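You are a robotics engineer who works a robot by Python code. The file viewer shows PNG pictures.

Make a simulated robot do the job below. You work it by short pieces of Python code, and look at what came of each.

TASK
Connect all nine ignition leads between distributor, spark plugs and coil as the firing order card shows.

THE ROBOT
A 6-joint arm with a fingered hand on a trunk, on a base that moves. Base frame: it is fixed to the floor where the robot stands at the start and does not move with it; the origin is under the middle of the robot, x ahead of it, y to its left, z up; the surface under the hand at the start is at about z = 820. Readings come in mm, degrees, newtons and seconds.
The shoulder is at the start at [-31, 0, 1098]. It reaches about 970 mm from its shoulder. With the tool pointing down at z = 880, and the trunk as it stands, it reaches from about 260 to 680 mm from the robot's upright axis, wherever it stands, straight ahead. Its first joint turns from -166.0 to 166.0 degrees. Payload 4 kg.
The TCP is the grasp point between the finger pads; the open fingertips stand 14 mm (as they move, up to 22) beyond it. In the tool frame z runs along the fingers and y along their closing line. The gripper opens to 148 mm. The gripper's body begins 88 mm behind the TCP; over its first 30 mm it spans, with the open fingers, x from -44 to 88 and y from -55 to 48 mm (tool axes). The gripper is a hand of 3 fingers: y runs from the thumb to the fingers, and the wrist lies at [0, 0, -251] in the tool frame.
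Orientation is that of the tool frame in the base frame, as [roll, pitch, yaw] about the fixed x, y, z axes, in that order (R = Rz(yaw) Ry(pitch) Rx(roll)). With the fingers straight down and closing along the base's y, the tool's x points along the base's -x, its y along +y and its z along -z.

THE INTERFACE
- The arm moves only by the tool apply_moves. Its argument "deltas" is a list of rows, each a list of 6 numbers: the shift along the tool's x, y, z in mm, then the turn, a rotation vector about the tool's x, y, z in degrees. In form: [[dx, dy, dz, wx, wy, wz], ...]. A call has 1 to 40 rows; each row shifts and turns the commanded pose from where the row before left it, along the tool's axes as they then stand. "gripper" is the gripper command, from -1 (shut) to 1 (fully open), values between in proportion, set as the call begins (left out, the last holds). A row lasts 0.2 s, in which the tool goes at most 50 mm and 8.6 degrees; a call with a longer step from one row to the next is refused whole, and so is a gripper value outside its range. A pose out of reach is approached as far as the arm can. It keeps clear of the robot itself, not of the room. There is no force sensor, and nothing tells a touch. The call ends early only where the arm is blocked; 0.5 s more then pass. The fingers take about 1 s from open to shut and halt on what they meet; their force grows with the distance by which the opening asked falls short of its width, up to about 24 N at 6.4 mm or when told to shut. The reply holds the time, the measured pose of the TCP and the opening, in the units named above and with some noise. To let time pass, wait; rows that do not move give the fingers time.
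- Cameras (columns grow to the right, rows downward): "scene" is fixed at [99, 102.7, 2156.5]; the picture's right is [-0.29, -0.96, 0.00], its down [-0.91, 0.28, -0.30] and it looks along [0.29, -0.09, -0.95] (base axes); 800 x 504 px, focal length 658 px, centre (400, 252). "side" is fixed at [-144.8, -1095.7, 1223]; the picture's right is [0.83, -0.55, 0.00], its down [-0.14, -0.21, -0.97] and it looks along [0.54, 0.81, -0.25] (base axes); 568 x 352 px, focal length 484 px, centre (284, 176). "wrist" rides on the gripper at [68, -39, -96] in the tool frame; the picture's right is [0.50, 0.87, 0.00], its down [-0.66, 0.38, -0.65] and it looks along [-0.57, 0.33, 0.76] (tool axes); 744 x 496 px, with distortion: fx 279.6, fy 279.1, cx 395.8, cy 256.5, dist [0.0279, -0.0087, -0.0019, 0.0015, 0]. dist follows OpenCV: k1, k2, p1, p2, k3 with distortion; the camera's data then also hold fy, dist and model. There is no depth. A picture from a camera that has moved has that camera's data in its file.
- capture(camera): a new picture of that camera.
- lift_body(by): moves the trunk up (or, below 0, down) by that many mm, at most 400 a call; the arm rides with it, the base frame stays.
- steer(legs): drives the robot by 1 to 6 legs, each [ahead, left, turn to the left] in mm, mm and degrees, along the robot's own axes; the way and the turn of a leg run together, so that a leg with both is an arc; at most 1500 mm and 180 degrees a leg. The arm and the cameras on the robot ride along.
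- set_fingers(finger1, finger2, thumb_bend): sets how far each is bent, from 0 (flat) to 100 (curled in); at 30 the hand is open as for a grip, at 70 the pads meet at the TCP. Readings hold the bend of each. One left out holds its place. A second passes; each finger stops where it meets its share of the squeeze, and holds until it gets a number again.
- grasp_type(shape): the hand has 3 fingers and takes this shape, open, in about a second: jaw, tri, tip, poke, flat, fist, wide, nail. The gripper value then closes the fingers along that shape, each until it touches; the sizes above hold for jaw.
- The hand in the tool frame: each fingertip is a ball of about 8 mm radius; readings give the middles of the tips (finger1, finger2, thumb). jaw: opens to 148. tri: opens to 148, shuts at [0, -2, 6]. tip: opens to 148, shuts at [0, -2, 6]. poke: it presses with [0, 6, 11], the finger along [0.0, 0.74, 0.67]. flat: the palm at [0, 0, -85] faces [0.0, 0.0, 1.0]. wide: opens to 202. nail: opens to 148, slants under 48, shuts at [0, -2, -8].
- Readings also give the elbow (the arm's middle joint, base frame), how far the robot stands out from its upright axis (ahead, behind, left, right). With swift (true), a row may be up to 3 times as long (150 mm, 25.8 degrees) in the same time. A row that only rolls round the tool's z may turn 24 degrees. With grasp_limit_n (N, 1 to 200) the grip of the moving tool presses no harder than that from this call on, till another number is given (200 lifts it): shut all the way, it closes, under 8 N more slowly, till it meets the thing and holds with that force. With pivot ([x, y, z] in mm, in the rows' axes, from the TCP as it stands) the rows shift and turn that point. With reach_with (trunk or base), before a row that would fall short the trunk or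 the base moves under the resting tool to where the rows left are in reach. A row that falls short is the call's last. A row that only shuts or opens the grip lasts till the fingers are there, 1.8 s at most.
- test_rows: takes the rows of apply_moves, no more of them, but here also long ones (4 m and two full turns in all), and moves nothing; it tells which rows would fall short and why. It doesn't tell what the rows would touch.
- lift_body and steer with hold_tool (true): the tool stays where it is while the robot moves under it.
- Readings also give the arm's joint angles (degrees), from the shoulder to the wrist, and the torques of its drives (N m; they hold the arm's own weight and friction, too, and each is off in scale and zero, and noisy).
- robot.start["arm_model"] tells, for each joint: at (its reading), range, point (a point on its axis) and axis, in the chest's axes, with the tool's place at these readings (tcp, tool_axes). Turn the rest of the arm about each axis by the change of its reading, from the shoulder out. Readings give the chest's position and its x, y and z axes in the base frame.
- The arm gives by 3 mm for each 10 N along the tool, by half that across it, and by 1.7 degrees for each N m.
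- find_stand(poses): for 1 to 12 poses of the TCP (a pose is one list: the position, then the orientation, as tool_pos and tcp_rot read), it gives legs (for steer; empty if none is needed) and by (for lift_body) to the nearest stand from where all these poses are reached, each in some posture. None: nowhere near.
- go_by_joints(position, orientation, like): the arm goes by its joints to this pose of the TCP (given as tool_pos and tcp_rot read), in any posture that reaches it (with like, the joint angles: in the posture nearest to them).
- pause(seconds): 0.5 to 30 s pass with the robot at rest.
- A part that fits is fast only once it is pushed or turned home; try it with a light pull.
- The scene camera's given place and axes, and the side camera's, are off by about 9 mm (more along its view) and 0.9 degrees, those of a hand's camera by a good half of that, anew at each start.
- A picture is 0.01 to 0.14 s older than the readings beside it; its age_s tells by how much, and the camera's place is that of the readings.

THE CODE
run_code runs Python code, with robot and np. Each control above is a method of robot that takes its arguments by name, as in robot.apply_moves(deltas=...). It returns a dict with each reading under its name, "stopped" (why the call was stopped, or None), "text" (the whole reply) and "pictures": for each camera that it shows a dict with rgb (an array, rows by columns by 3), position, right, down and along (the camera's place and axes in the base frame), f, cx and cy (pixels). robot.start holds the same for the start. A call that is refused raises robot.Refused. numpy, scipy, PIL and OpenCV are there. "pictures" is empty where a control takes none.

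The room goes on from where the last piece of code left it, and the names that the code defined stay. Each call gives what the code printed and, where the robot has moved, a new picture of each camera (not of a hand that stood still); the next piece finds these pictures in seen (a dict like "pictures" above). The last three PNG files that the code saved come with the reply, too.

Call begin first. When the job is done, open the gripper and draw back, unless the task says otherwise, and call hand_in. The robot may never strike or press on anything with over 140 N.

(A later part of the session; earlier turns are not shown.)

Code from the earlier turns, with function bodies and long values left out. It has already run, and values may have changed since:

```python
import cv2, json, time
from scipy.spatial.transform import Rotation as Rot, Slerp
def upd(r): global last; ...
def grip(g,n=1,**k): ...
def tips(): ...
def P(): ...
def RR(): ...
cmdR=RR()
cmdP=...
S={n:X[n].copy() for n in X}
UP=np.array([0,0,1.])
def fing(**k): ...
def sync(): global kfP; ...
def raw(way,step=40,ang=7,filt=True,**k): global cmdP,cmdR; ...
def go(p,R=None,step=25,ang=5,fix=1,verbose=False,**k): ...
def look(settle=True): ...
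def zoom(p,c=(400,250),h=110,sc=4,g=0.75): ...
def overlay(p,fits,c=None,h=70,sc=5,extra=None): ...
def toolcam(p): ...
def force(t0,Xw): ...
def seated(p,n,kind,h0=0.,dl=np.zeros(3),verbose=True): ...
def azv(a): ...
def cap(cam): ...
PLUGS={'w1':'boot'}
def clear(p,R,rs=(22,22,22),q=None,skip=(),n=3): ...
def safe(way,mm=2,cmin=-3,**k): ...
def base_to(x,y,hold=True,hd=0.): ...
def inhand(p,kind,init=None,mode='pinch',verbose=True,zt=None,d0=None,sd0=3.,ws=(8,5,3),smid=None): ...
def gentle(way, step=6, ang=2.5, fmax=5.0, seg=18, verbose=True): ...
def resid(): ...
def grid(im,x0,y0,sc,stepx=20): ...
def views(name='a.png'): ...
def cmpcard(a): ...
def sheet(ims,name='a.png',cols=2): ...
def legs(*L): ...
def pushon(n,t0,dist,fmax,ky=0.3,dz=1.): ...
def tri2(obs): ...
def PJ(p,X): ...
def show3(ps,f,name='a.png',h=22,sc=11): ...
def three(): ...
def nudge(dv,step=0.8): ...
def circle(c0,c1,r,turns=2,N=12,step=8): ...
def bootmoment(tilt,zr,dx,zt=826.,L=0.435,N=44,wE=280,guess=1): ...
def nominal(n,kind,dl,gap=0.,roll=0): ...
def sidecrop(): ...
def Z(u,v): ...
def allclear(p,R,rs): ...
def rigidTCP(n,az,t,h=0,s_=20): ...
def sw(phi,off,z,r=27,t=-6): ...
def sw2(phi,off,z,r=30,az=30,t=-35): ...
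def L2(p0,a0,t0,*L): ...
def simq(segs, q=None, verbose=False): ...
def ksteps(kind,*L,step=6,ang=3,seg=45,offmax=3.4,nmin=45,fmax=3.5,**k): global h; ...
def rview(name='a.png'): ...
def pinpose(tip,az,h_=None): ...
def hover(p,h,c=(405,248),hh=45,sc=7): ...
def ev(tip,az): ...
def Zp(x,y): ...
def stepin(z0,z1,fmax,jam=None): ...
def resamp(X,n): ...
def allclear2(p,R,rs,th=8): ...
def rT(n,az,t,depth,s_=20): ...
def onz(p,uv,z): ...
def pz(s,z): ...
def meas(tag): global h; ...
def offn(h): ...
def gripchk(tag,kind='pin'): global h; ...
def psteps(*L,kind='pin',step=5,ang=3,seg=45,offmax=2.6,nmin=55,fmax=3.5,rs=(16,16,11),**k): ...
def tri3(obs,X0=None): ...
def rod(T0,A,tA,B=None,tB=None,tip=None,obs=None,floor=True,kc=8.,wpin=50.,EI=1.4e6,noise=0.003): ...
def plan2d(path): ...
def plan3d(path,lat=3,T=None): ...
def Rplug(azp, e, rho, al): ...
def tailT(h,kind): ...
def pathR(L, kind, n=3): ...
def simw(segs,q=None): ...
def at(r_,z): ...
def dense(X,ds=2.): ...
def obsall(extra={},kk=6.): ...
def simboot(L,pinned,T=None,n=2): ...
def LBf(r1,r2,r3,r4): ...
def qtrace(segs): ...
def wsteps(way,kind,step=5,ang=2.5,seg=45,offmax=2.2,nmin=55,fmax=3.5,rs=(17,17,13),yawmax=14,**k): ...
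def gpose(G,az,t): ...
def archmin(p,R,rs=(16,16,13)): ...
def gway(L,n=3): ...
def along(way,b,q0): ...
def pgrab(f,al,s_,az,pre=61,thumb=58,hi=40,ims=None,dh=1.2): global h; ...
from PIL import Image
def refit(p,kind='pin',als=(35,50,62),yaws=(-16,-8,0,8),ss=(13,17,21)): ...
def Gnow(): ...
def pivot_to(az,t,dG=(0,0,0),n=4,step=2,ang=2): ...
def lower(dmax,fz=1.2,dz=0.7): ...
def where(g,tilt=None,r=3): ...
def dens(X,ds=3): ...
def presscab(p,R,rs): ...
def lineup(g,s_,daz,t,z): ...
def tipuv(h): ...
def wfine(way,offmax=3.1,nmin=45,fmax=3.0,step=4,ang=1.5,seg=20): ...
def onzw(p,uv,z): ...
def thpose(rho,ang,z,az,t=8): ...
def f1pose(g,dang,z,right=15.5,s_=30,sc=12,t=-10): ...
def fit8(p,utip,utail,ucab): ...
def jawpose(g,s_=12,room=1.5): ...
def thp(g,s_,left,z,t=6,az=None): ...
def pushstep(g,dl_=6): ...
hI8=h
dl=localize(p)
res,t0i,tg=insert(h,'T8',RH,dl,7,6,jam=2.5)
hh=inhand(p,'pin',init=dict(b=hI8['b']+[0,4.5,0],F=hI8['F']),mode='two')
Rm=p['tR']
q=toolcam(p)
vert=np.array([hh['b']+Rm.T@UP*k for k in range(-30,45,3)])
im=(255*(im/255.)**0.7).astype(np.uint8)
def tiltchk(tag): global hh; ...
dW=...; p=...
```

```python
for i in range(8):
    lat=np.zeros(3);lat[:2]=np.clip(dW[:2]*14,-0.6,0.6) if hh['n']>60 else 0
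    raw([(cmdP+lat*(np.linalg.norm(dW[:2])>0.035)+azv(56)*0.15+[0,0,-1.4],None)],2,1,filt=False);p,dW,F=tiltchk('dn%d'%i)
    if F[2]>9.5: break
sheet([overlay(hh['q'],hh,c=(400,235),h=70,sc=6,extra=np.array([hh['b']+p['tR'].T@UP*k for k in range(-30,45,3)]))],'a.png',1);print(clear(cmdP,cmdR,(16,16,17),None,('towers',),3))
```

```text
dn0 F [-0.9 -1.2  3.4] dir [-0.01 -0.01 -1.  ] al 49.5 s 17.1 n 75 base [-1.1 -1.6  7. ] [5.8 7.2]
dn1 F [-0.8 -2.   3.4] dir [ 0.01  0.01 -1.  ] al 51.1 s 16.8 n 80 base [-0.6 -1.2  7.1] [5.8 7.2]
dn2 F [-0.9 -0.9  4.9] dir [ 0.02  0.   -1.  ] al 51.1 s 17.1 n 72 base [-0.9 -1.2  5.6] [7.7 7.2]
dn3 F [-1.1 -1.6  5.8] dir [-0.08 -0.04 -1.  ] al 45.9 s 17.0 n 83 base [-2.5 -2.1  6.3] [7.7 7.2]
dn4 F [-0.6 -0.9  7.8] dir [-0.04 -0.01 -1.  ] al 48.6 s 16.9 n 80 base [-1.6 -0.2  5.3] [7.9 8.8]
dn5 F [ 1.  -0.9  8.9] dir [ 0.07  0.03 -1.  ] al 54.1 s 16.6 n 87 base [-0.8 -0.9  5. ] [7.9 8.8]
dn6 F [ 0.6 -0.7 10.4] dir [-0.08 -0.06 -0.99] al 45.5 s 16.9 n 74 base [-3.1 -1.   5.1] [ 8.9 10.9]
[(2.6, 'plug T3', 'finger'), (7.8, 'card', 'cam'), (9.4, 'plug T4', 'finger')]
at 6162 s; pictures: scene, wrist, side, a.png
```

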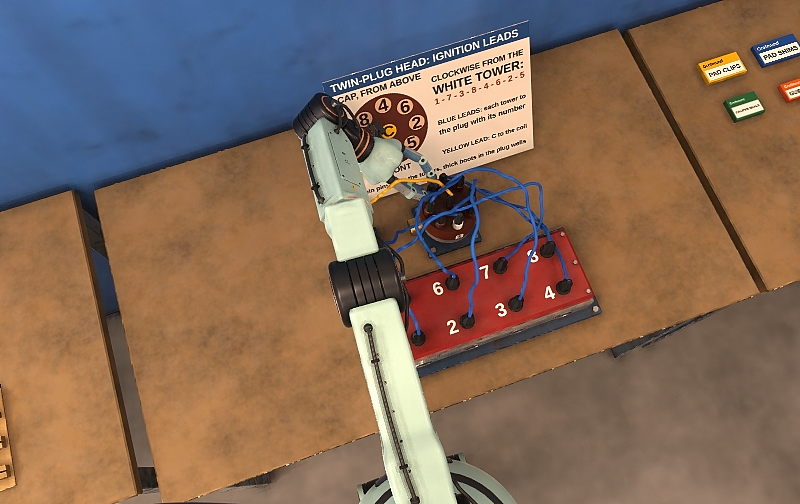

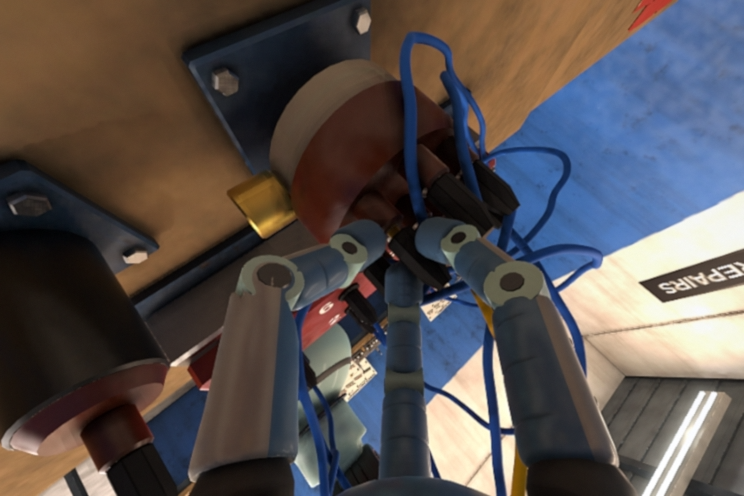

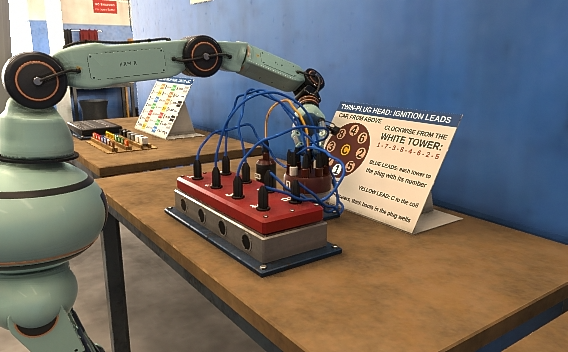

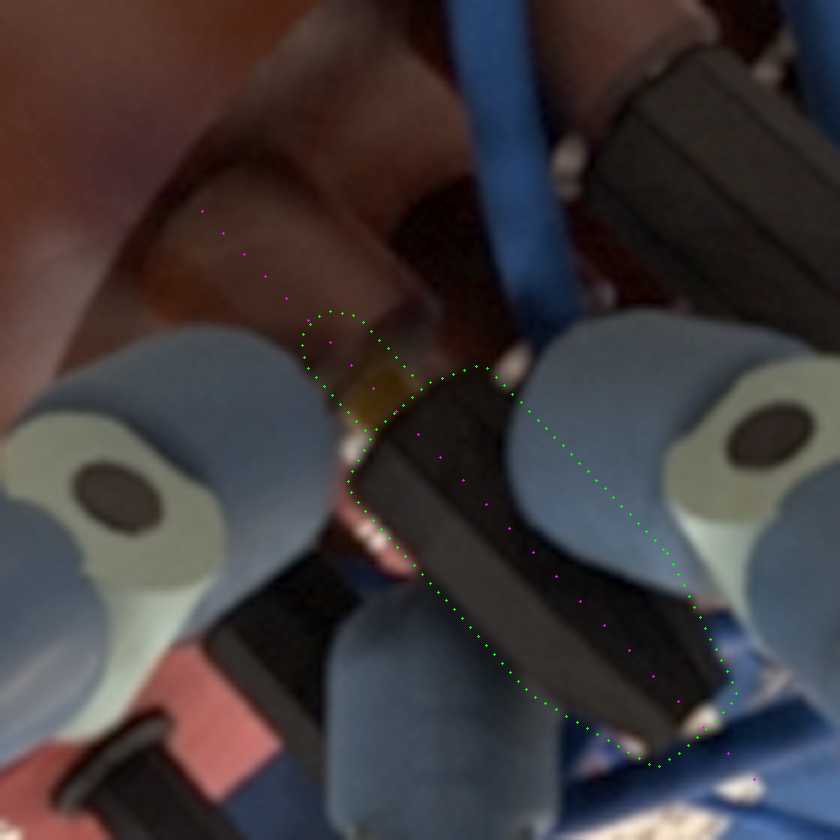

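```python
log=[];Fp=F[2]
for i in range(8):
    raw([(cmdP+azv(56)*0.12+[0,0,-1.0],None)],2,1,filt=False);F=force(t0i,S['T8']+[0,0,22]);log.append('%.1f(%.1f,%.1f)'%(F[2],F[0],F[1]))
    if F[2]>19 or F[2]<Fp-2.5: break
    Fp=F[2]
print(log);p,dW,F=tiltchk('now')
sheet([(255*(zoom(p,(410,240),55,8)/255.)**0.7).astype(np.uint8)],'a.png',1);print(clear(cmdP,cmdR,(16,16,17),None,('towers',),3),cmpcard(cap('scene')))
```

```text
['11.3(0.3,0.3)', '11.8(0.6,0.5)', '12.1(0.7,0.5)', '13.5(1.0,0.6)', '13.9(0.7,0.4)', '14.6(0.5,0.3)', '9.4(0.1,-0.7)']
now F [ 0.1 -0.7  9.4] dir [-0.02 -0.04 -1.  ] al 48.3 s 15.2 n 73 base [ 0.3 -0.1 -0.2] [11.2 11. ]
[(3.1, 'cap', 'finger'), (3.3, 'plug T3', 'finger'), (3.9, 'card', 'cam')] [[0.12, 0.04], [-0.01, -0.0]]
at 6165 s; pictures: scene, wrist, side, a.png
```

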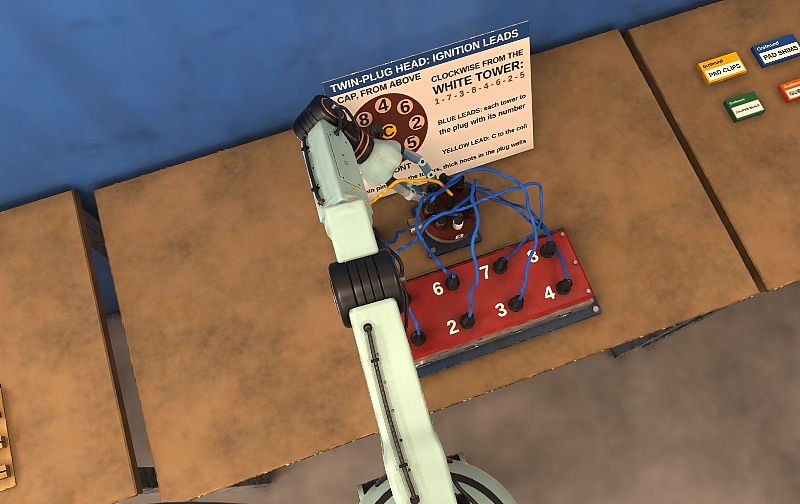

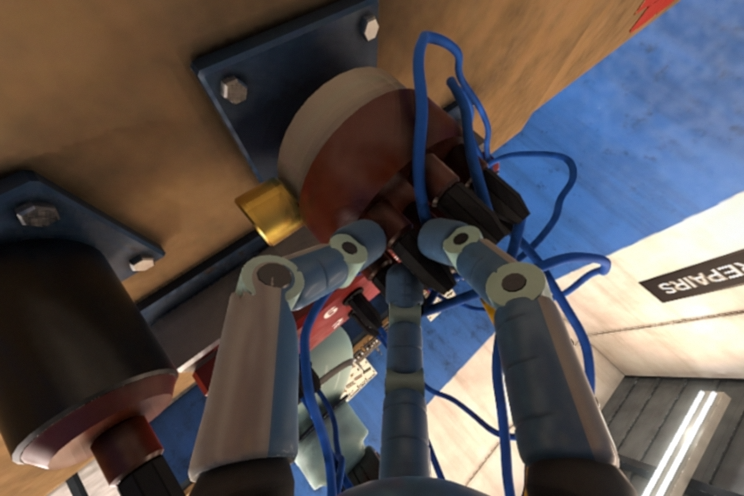

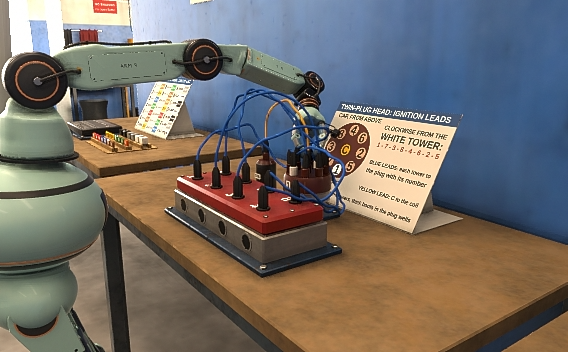

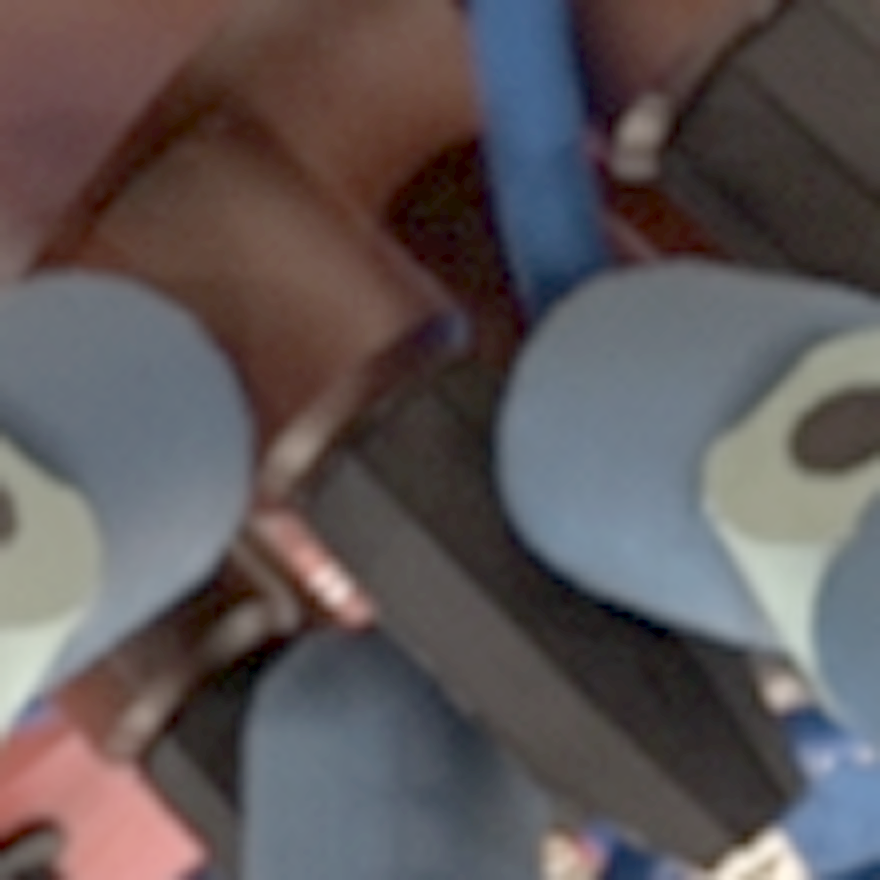

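```python
for i in range(2):
    raw([(cmdP+[-0.1,-0.1,-1.0],None)],2,1,filt=False);F=force(t0i,S['T8']+[0,0,18]);print('%.1f'%F[2],end=' ')
print('|',end=' ')
for i in range(12):
    raw([(cmdP+[-0.15,-0.2,1.5],None)],2,1,filt=False);F=force(t0i,S['T8']+[0,0,18]);print('%.1f(%.1f,%.1f)'%(F[2],F[0],F[1]),end=' ')
    if F[2]<1.8: break
fing(finger1=63.5,finger2=63.5,thumb_bend=61);sync()
print(Gnow()-(S['T8']-dl),resid())
p=look();f=seated(p,'T8','pin',0,dl)
sheet([overlay(p,f,c=(410,245),h=55,sc=7),overlay(p,[nominal(n,'pin',dl) for n in ('T8','T3','T4')],c=(420,230),h=110,sc=4)],'a.png',2);print(cmpcard(cap('scene')))
```

```text
9.6 11.4 | 9.0(1.0,0.4) 8.8(0.8,1.0) 6.3(1.8,0.1) 4.6(1.8,-1.3) 2.7(1.2,-1.3) 1.2(0.3,-0.9) bend [64.0, 64.0, 61.0] tips [[15.5, 6.8, 8.8], [-14.7, 7.1, 9.6], [-0.2, -23.9, 5.6]]
[ 1.91  0.43 15.78] 0.4778666784890173
T8 gap -0.6 dir [-0.03  0.03 -1.  ] 57 161
[[0.19, 0.06], [-0.01, 0.0]]
at 6170 s; pictures: scene, wrist, side, a.png
```

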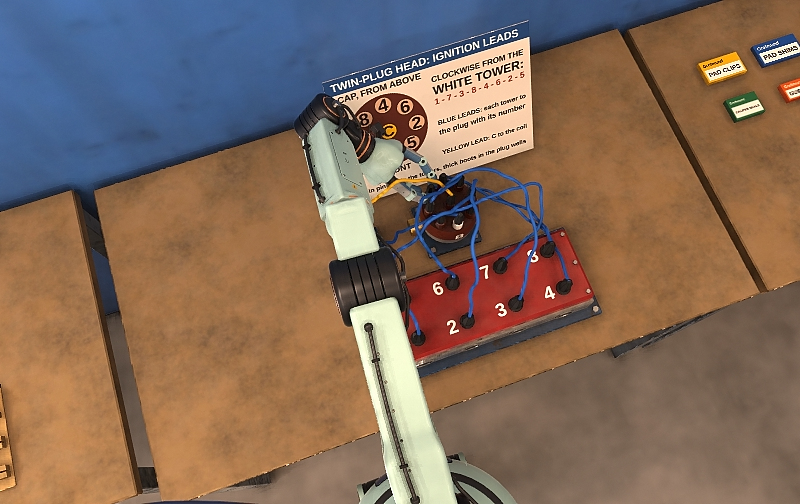

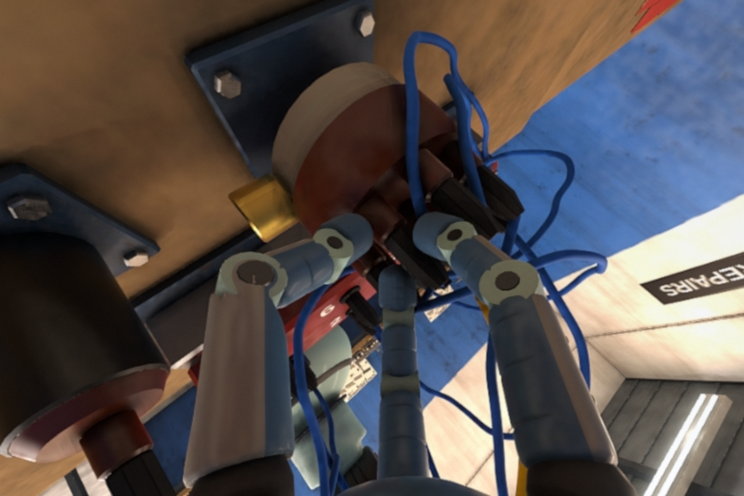

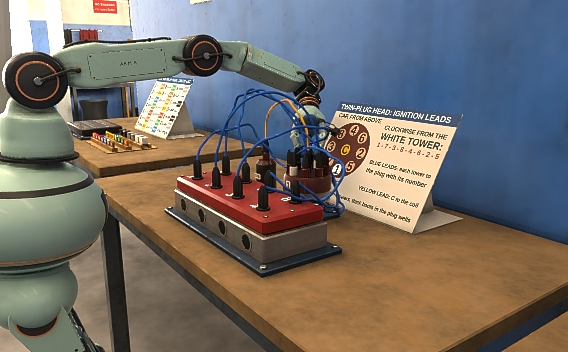

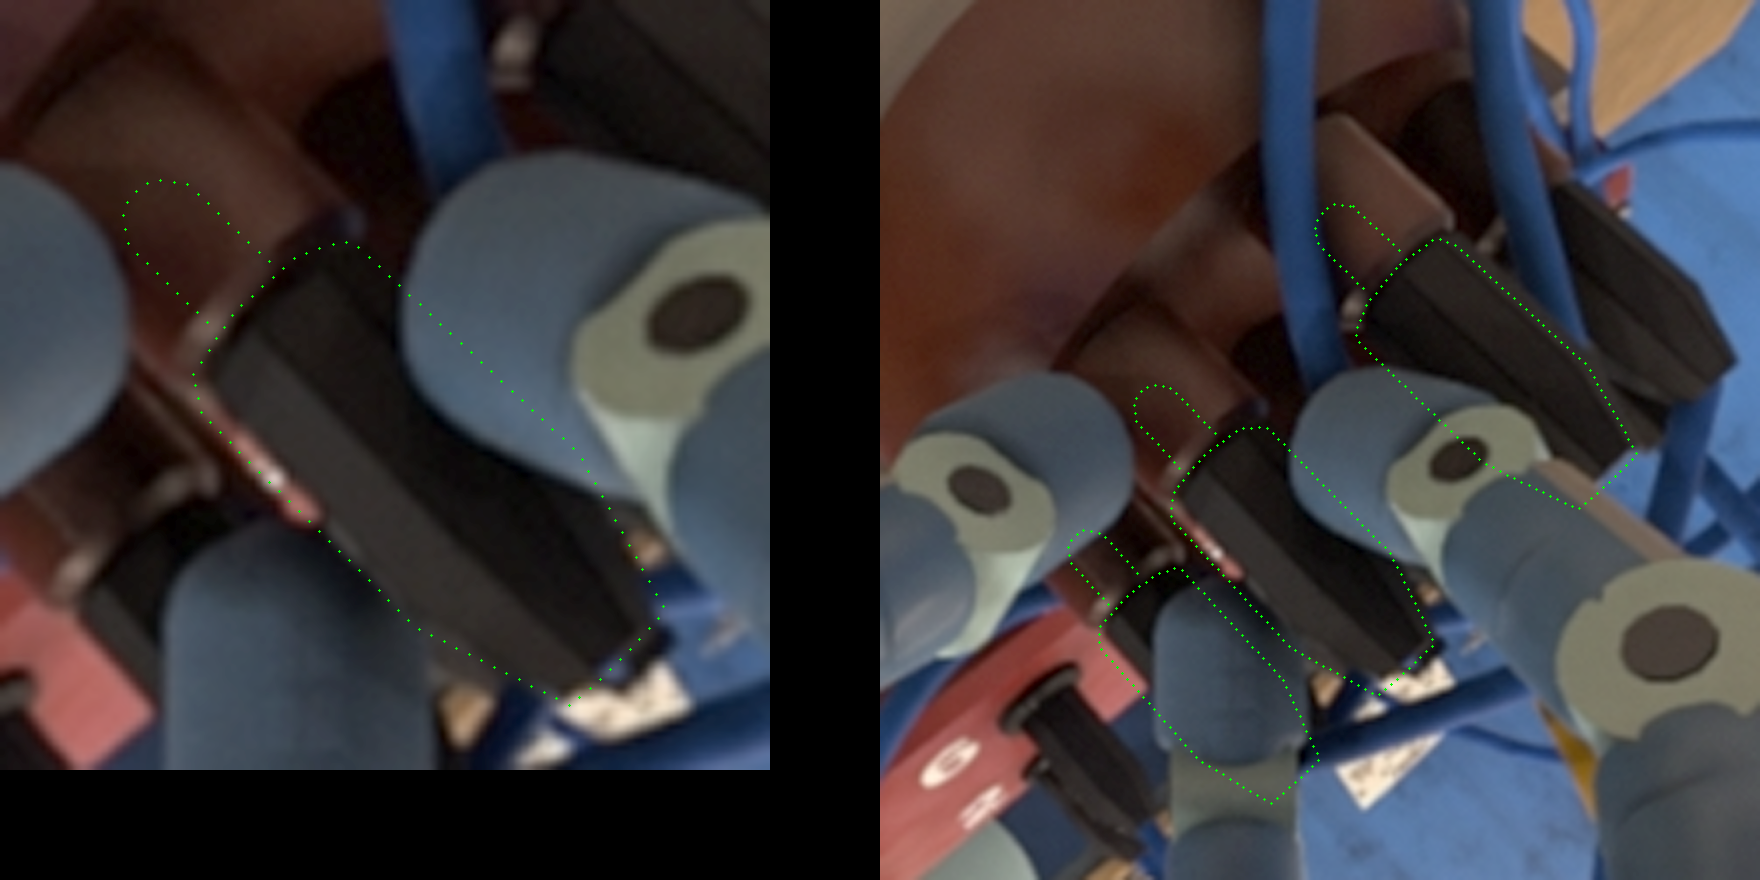

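```python
PLUGS['T8']='pin'
fing(finger1=62.5,finger2=62.5);upd(robot.pause(seconds=0.5));print(tips())
G0=Gnow();Lr=[(G0,56.5,50),(G0+azv(60)*9+[0,0,12],57,49),(G0+azv(65)*20+[0,0,28],59,48),((608,-88,1022),63,48),((618,-112,1055),68,47),((618,-150,1085),71,46)]
wr=gway(Lr,n=2)
for w in wr: print(w[0].round(0),archmin(w[0],w[1],(21,21,24)),clear(w[0],w[1],(21,21,24),None,('towers','plug T8'),2))
print(safe(wr,rs=(21,21,24),skip=('towers','plug T8')))
print(gentle(wr[:6],step=2.5,ang=1.5,seg=8,fmax=3))
pA=look();a,b=views('b.png')
Image.fromarray(grid(zoom(pA,(400,200),150,3,0.6),250,50,3)).save('a.png')
```

```text
bend [63.0, 63.0, 61.0] tips [[17.1, 8.0, 10.3], [-18.2, 10.9, 5.6], [-0.2, -23.9, 5.6]]
[[ 19.4   9.5   7.8]
 [-18.    9.8   5.7]
 [ -0.2 -23.9   5.6]]
[591. -92. 981.] (8, '3', 'f2') [(4.2, 'plug T3', 'finger'), (9.2, 'plug T4', 'finger')]
[594. -88. 987.] (12, '3', 'f2') [(9.2, 'plug T3', 'finger'), (14.6, 'card', 'cam')]
[595. -83. 995.] (17, '3', 'f2') [(13.0, 'plug T3', 'finger'), (18.2, 'card', 'cam')]
[ 597.  -77. 1003.] (23, '3', 'f2') [(17.8, 'plug T3', 'finger'), (21.8, 'card', 'cam')]
[ 605.  -78. 1013.] (22, 'Y', 'f2') [(21.6, 'card', 'cam'), (27.2, 'plug T3', 'finger')]
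[ 613.  -79. 1023.] (18, 'Y', 'f2') [(21.5, 'card', 'cam'), (38.1, 'plug T3', 'finger')]
[ 617.  -91. 1040.] (9, 'Y', 'f2') [(29.1, 'card', 'cam'), (48.7, 'plug T4', 'finger')]
[ 622. -102. 1056.] (19, 'Y', 'f2') [(36.9, 'card', 'cam'), (51.5, 'plug T4', 'finger')]
[ 622. -121. 1071.] (36, '6', 'f2') [(47.4, 'card', 'cam'), (52.1, 'plug T4', 'finger')]
[ 621. -140. 1087.] (54, '6', 'f2') [(58.0, 'card', 'cam'), (61.1, 'plug T4', 'finger')]
{'q': [4.0, 59.0, 0.0, 40.0, -44.0, 91.0, 110.0], 'margin': 15.5, 'err': 0.0, 'jump': 2.8, 'clear': [(4.2, 'plug T3', 'finger'), (9.2, 'plug T4', 'finger'), (12.8, 'card', 'cam')]}
felt [0.8, 0.0, 0.6, 0.2, 0.2, 0.4, 0.5, 0.3, 0.5, 0.2, 0.7]
True
at 6183 s; pictures: scene, wrist, side, b.png, a.png
```

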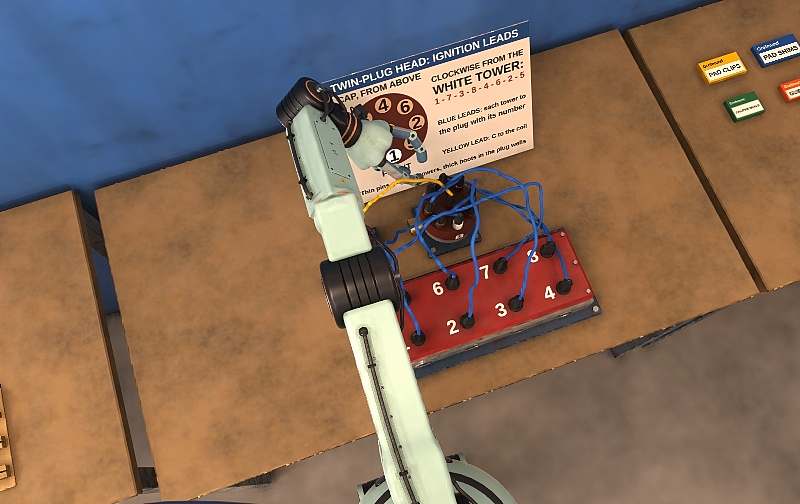

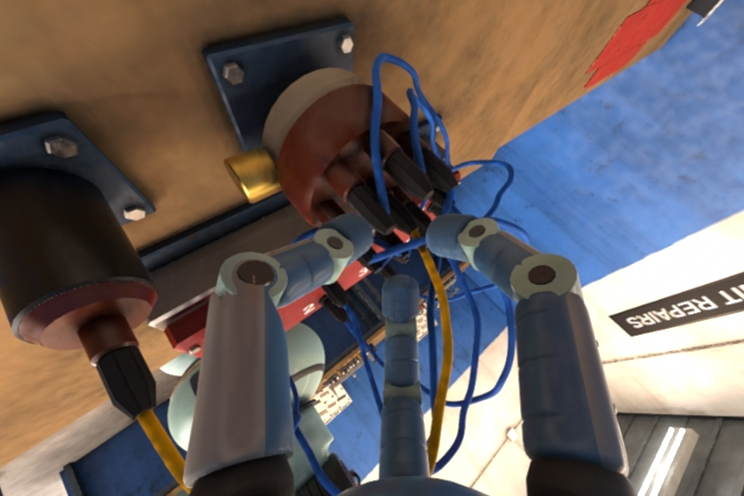

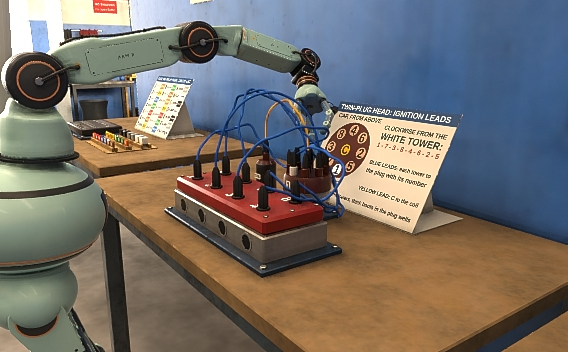

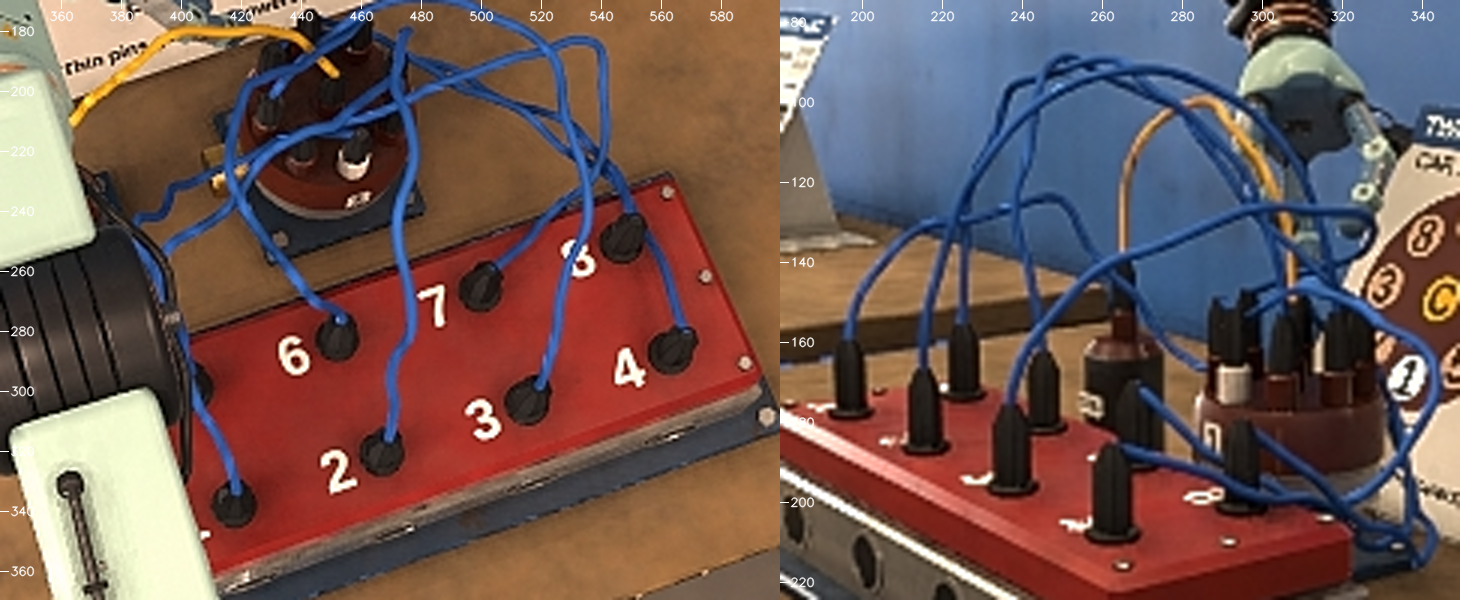

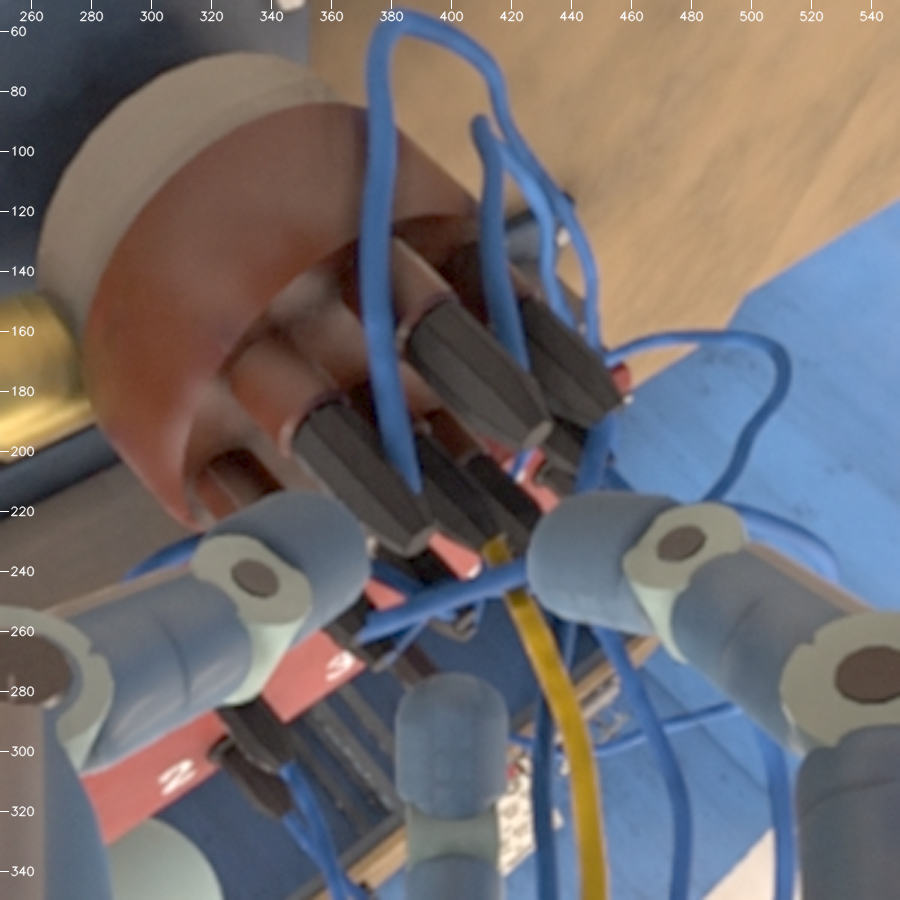

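```python
print(gentle(wr[6:],step=4,ang=1.5,seg=20,fmax=3));pB=look()
def chkseat(p,names,kind='pin',dl=np.zeros(3),hh_=32,sc=6):
    ims=[]
    for n in names:
        f=nominal(n,kind,dl);im=overlay(p,f,h=hh_,sc=sc);im=(255*(im/255.)**0.75).astype(np.uint8);cv2.putText(im,n,(6,22),0,0.7,(255,255,0),2);ims.append(im)
    return ims
ims=chkseat(pA,['T8','T4','T6','TC','K'],dl=dl,hh_=42,sc=4)+chkseat(pB,['T8','T3','T4','T6','TC'],dl=dl,hh_=42,sc=4)
sheet(ims,'a.png',5)
```

```text
felt [0.7, 0.8, 0.3, 0.5, 0.3, 0.4, 0.1, 0.2]
True
at 6192 s; pictures: scene, wrist, side, a.png
```

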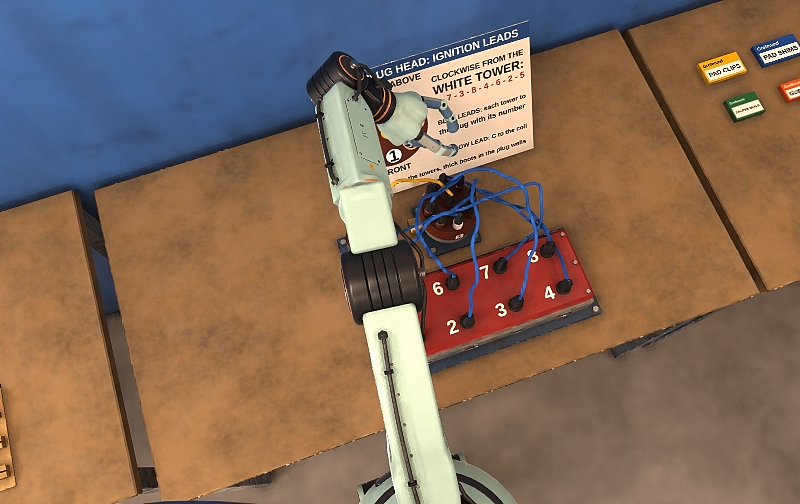

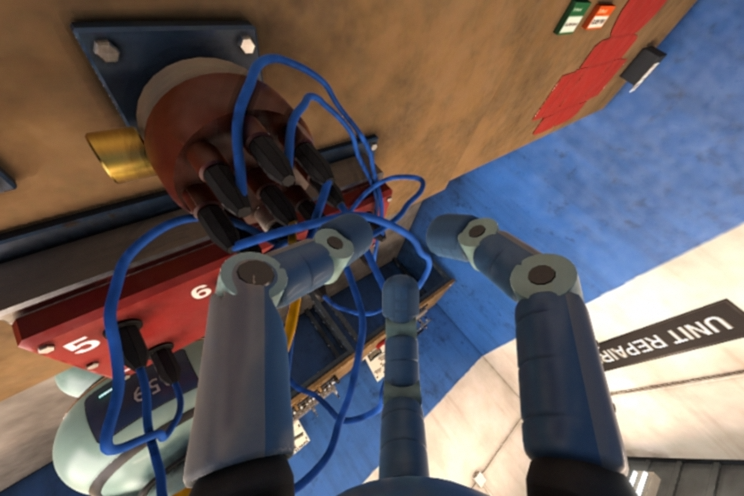

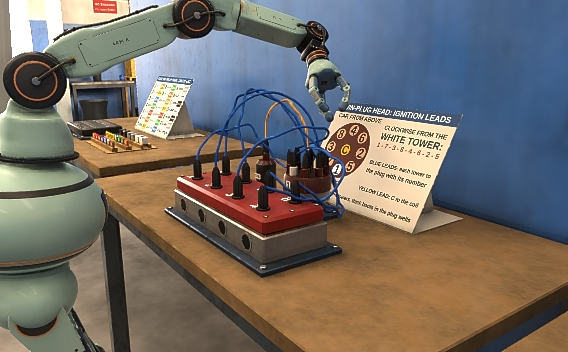

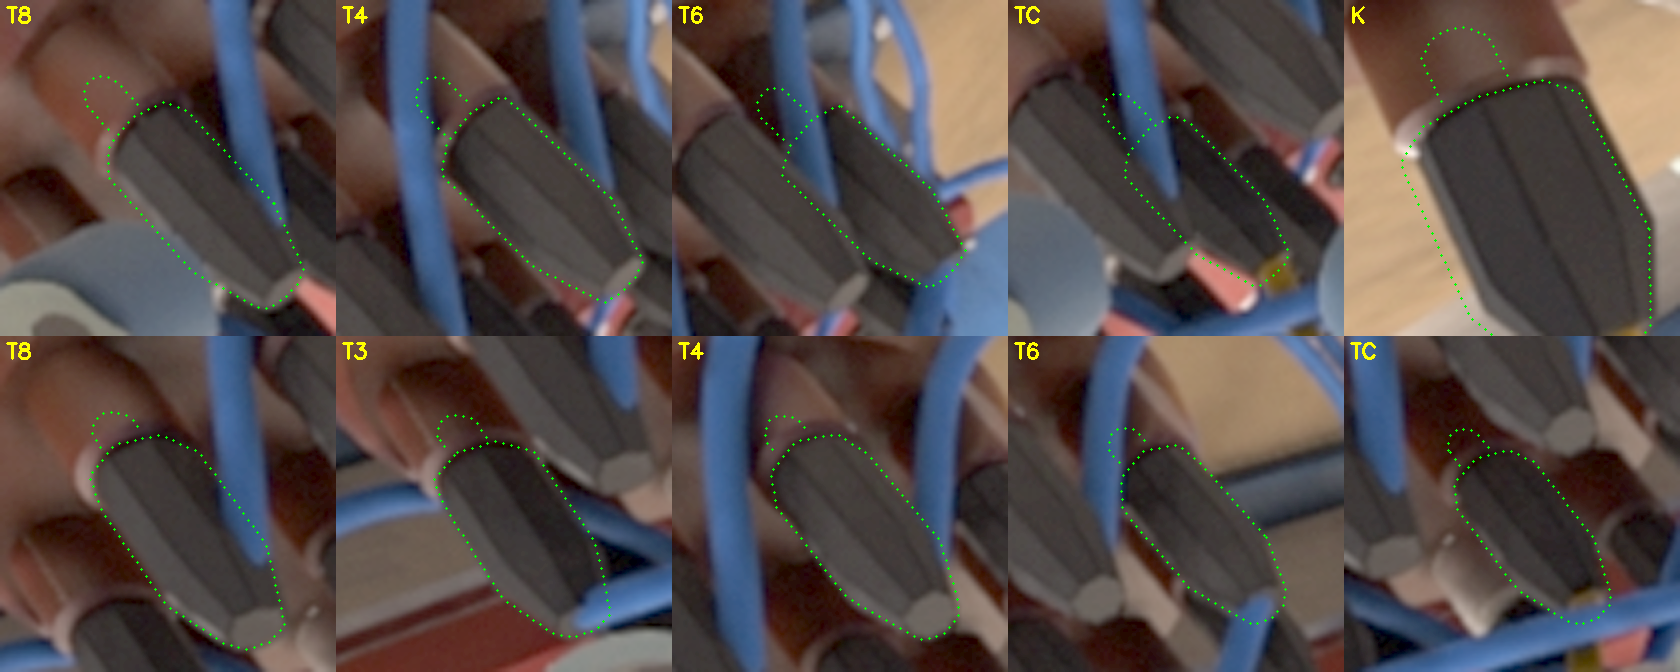

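```python
base_to(-14,-57)
wb=gway([(Gnow(),71,46),((610,-220,1105),66,40),((590,-300,1105),50,22),((545,-400,1090),35,5),((510,-430,1070),15,0)],n=3)
print(safe(wb,rs=(21,21,24)),min(archmin(w[0],w[1],(21,21,24)) for w in wb),archmin(*wb[-1],(82,82,82)),clear(*wb[-1],(82,82,82)))
print(gentle(wb,step=10,ang=3,seg=50,fmax=3.5))
grip(1,3);sync();p=look();pR=p
Image.fromarray(p['rgb']).resize((1488,992),Image.LANCZOS).save('b.png')
```

```text
base [-10.5, -58.1, -0.1] None []
{'q': [35.0, 46.0, 0.0, 56.0, 2.0, 75.0, 129.0], 'margin': 15.0, 'err': 0.0, 'jump': 6.8, 'clear': [(68.6, 'card', 'cam'), (71.7, 'plug T4', 'finger'), (75.5, 'plug T6', 'finger')]} (54, '2', 'f2') (111, '3', 'f2') [(119.3, 'plug w8', 'finger'), (145.1, 'head', 'finger'), (163.5, 'plug w4', 'finger')]
felt [0.2, 0.3, 0.8, 0.6, 0.6, 0.6, 0.4, 0.1, 0.4, 0.4, 0.3, 0.3]
True
at 6210 s; pictures: scene, wrist, side, b.png
```

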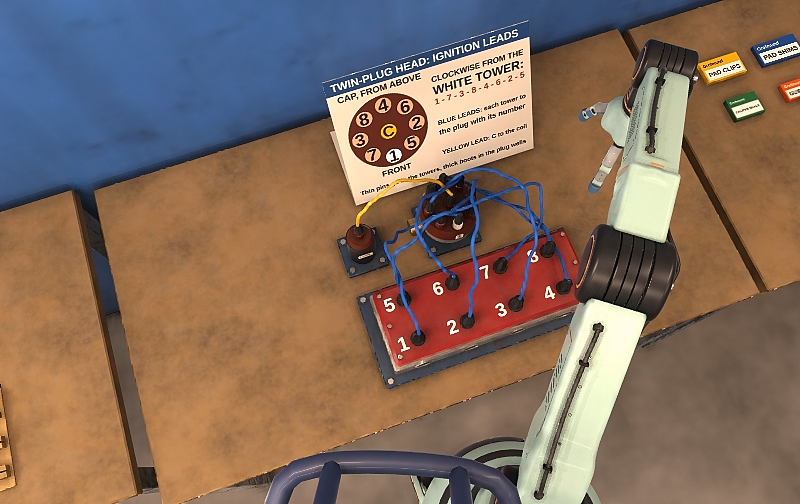

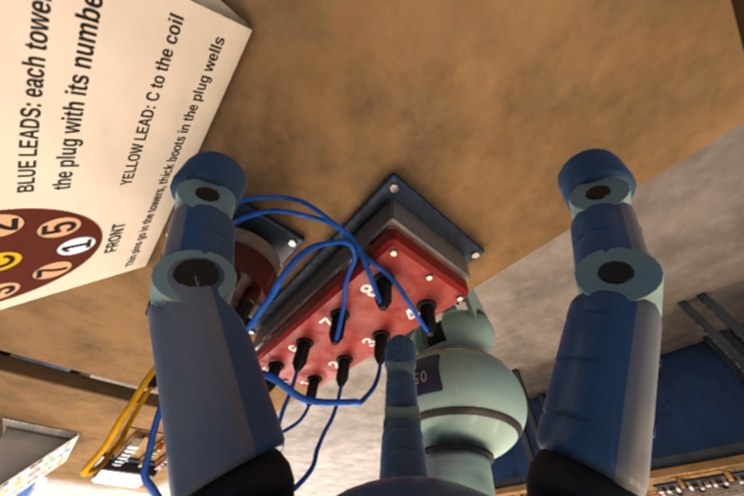

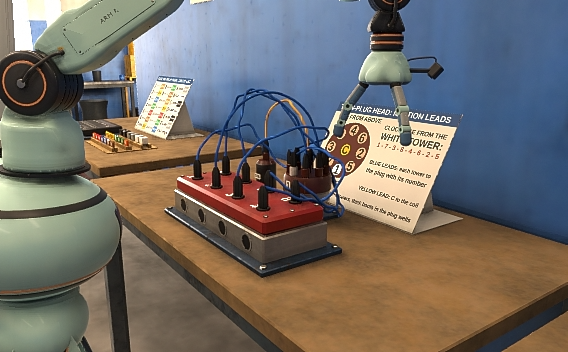

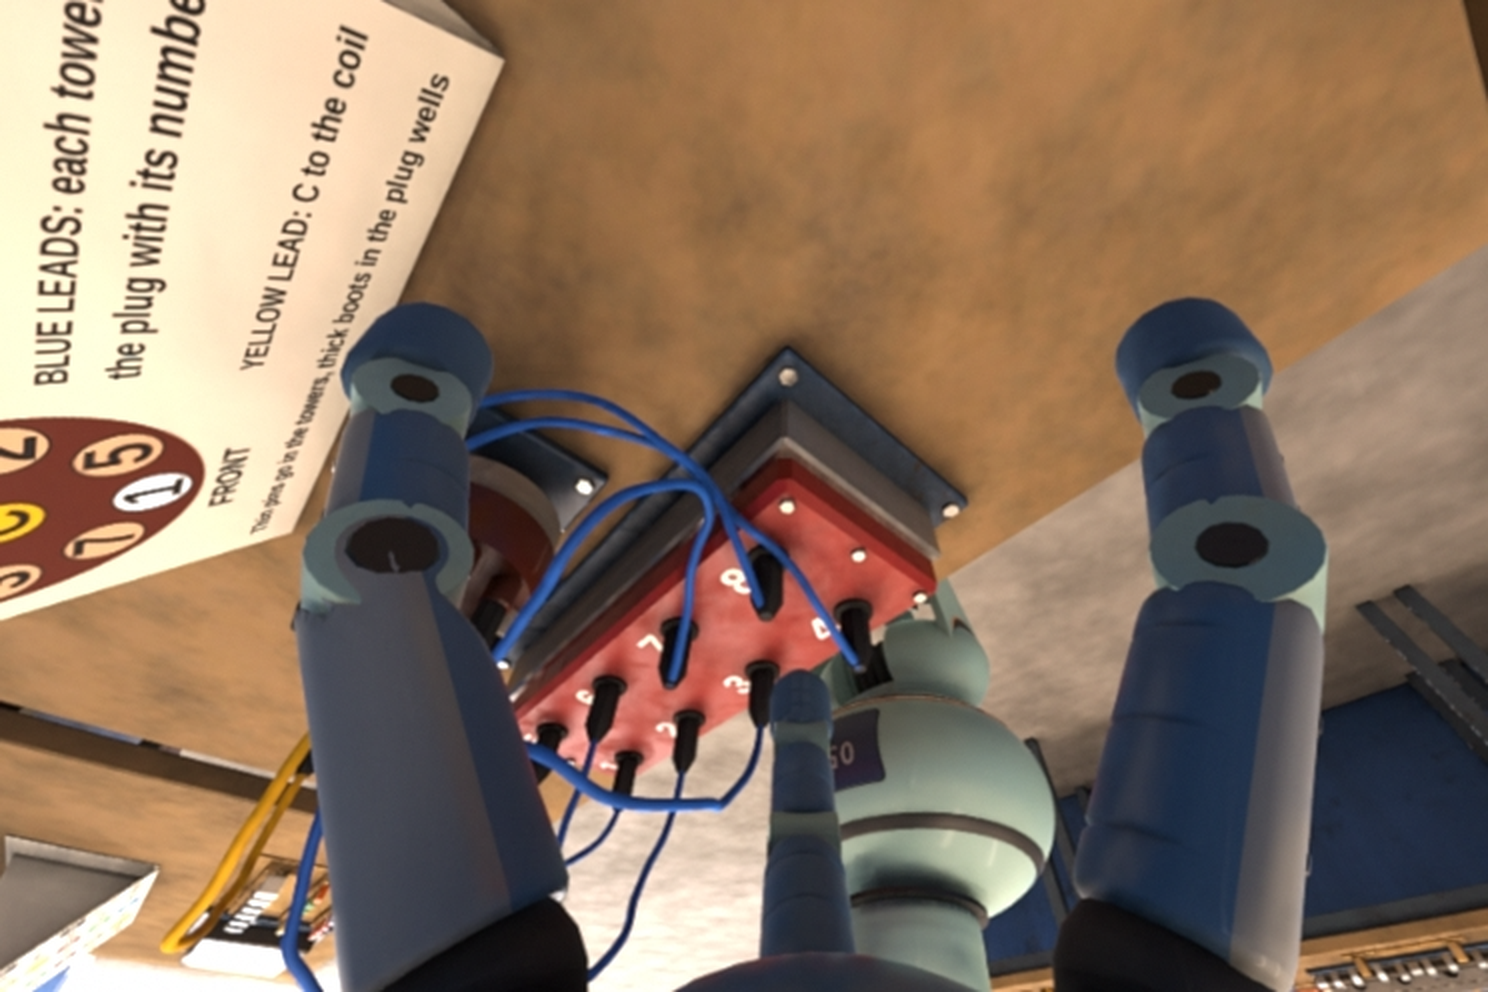

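```python
wv=legs((np.array([500,-405,1075.]),-10,2));print(safe(wv,rs=(82,82,82)),archmin(*wv[-1],(82,82,82)))
print(gentle(wv,step=8,ang=4,seg=50,fmax=3.5));go(cmdP,None,fix=1);p=look()
ims=chkseat(p,['T2','T5','T1','T7','T6'],hh_=22,sc=8)+chkseat(pR,['w8','w4','w7','w3','w6'],'boot',hh_=22,sc=8)+chkseat(p,['w8','w4','w2','w1','w5'],'boot',hh_=22,sc=8)
sheet(ims,'a.png',5)
c=np.round(PJ(p,S['T5'])[0]).astype(int);Image.fromarray(zoom(p,(c[0],c[1]),70,7,0.6)).save('b.png')
sd_=cap('side');Image.fromarray(cv2.resize(sd_['rgb'][130:225,180:345],None,fx=9,fy=9,interpolation=cv2.INTER_CUBIC)).save('c.png')
```

```text
{'q': [34.0, 42.0, 0.0, 63.0, 1.0, 73.0, 155.0], 'margin': 16.6, 'err': 0.0, 'jump': 6.8, 'clear': [(105.6, 'plug w8', 'finger'), (143.4, 'head', 'finger'), (159.4, 'plug w4', 'finger')]} (67, '3', 'f2')
felt [0.1, 0.3, 0.5]
True
at 6214 s; pictures: scene, wrist, side, a.png, b.png, c.png
```

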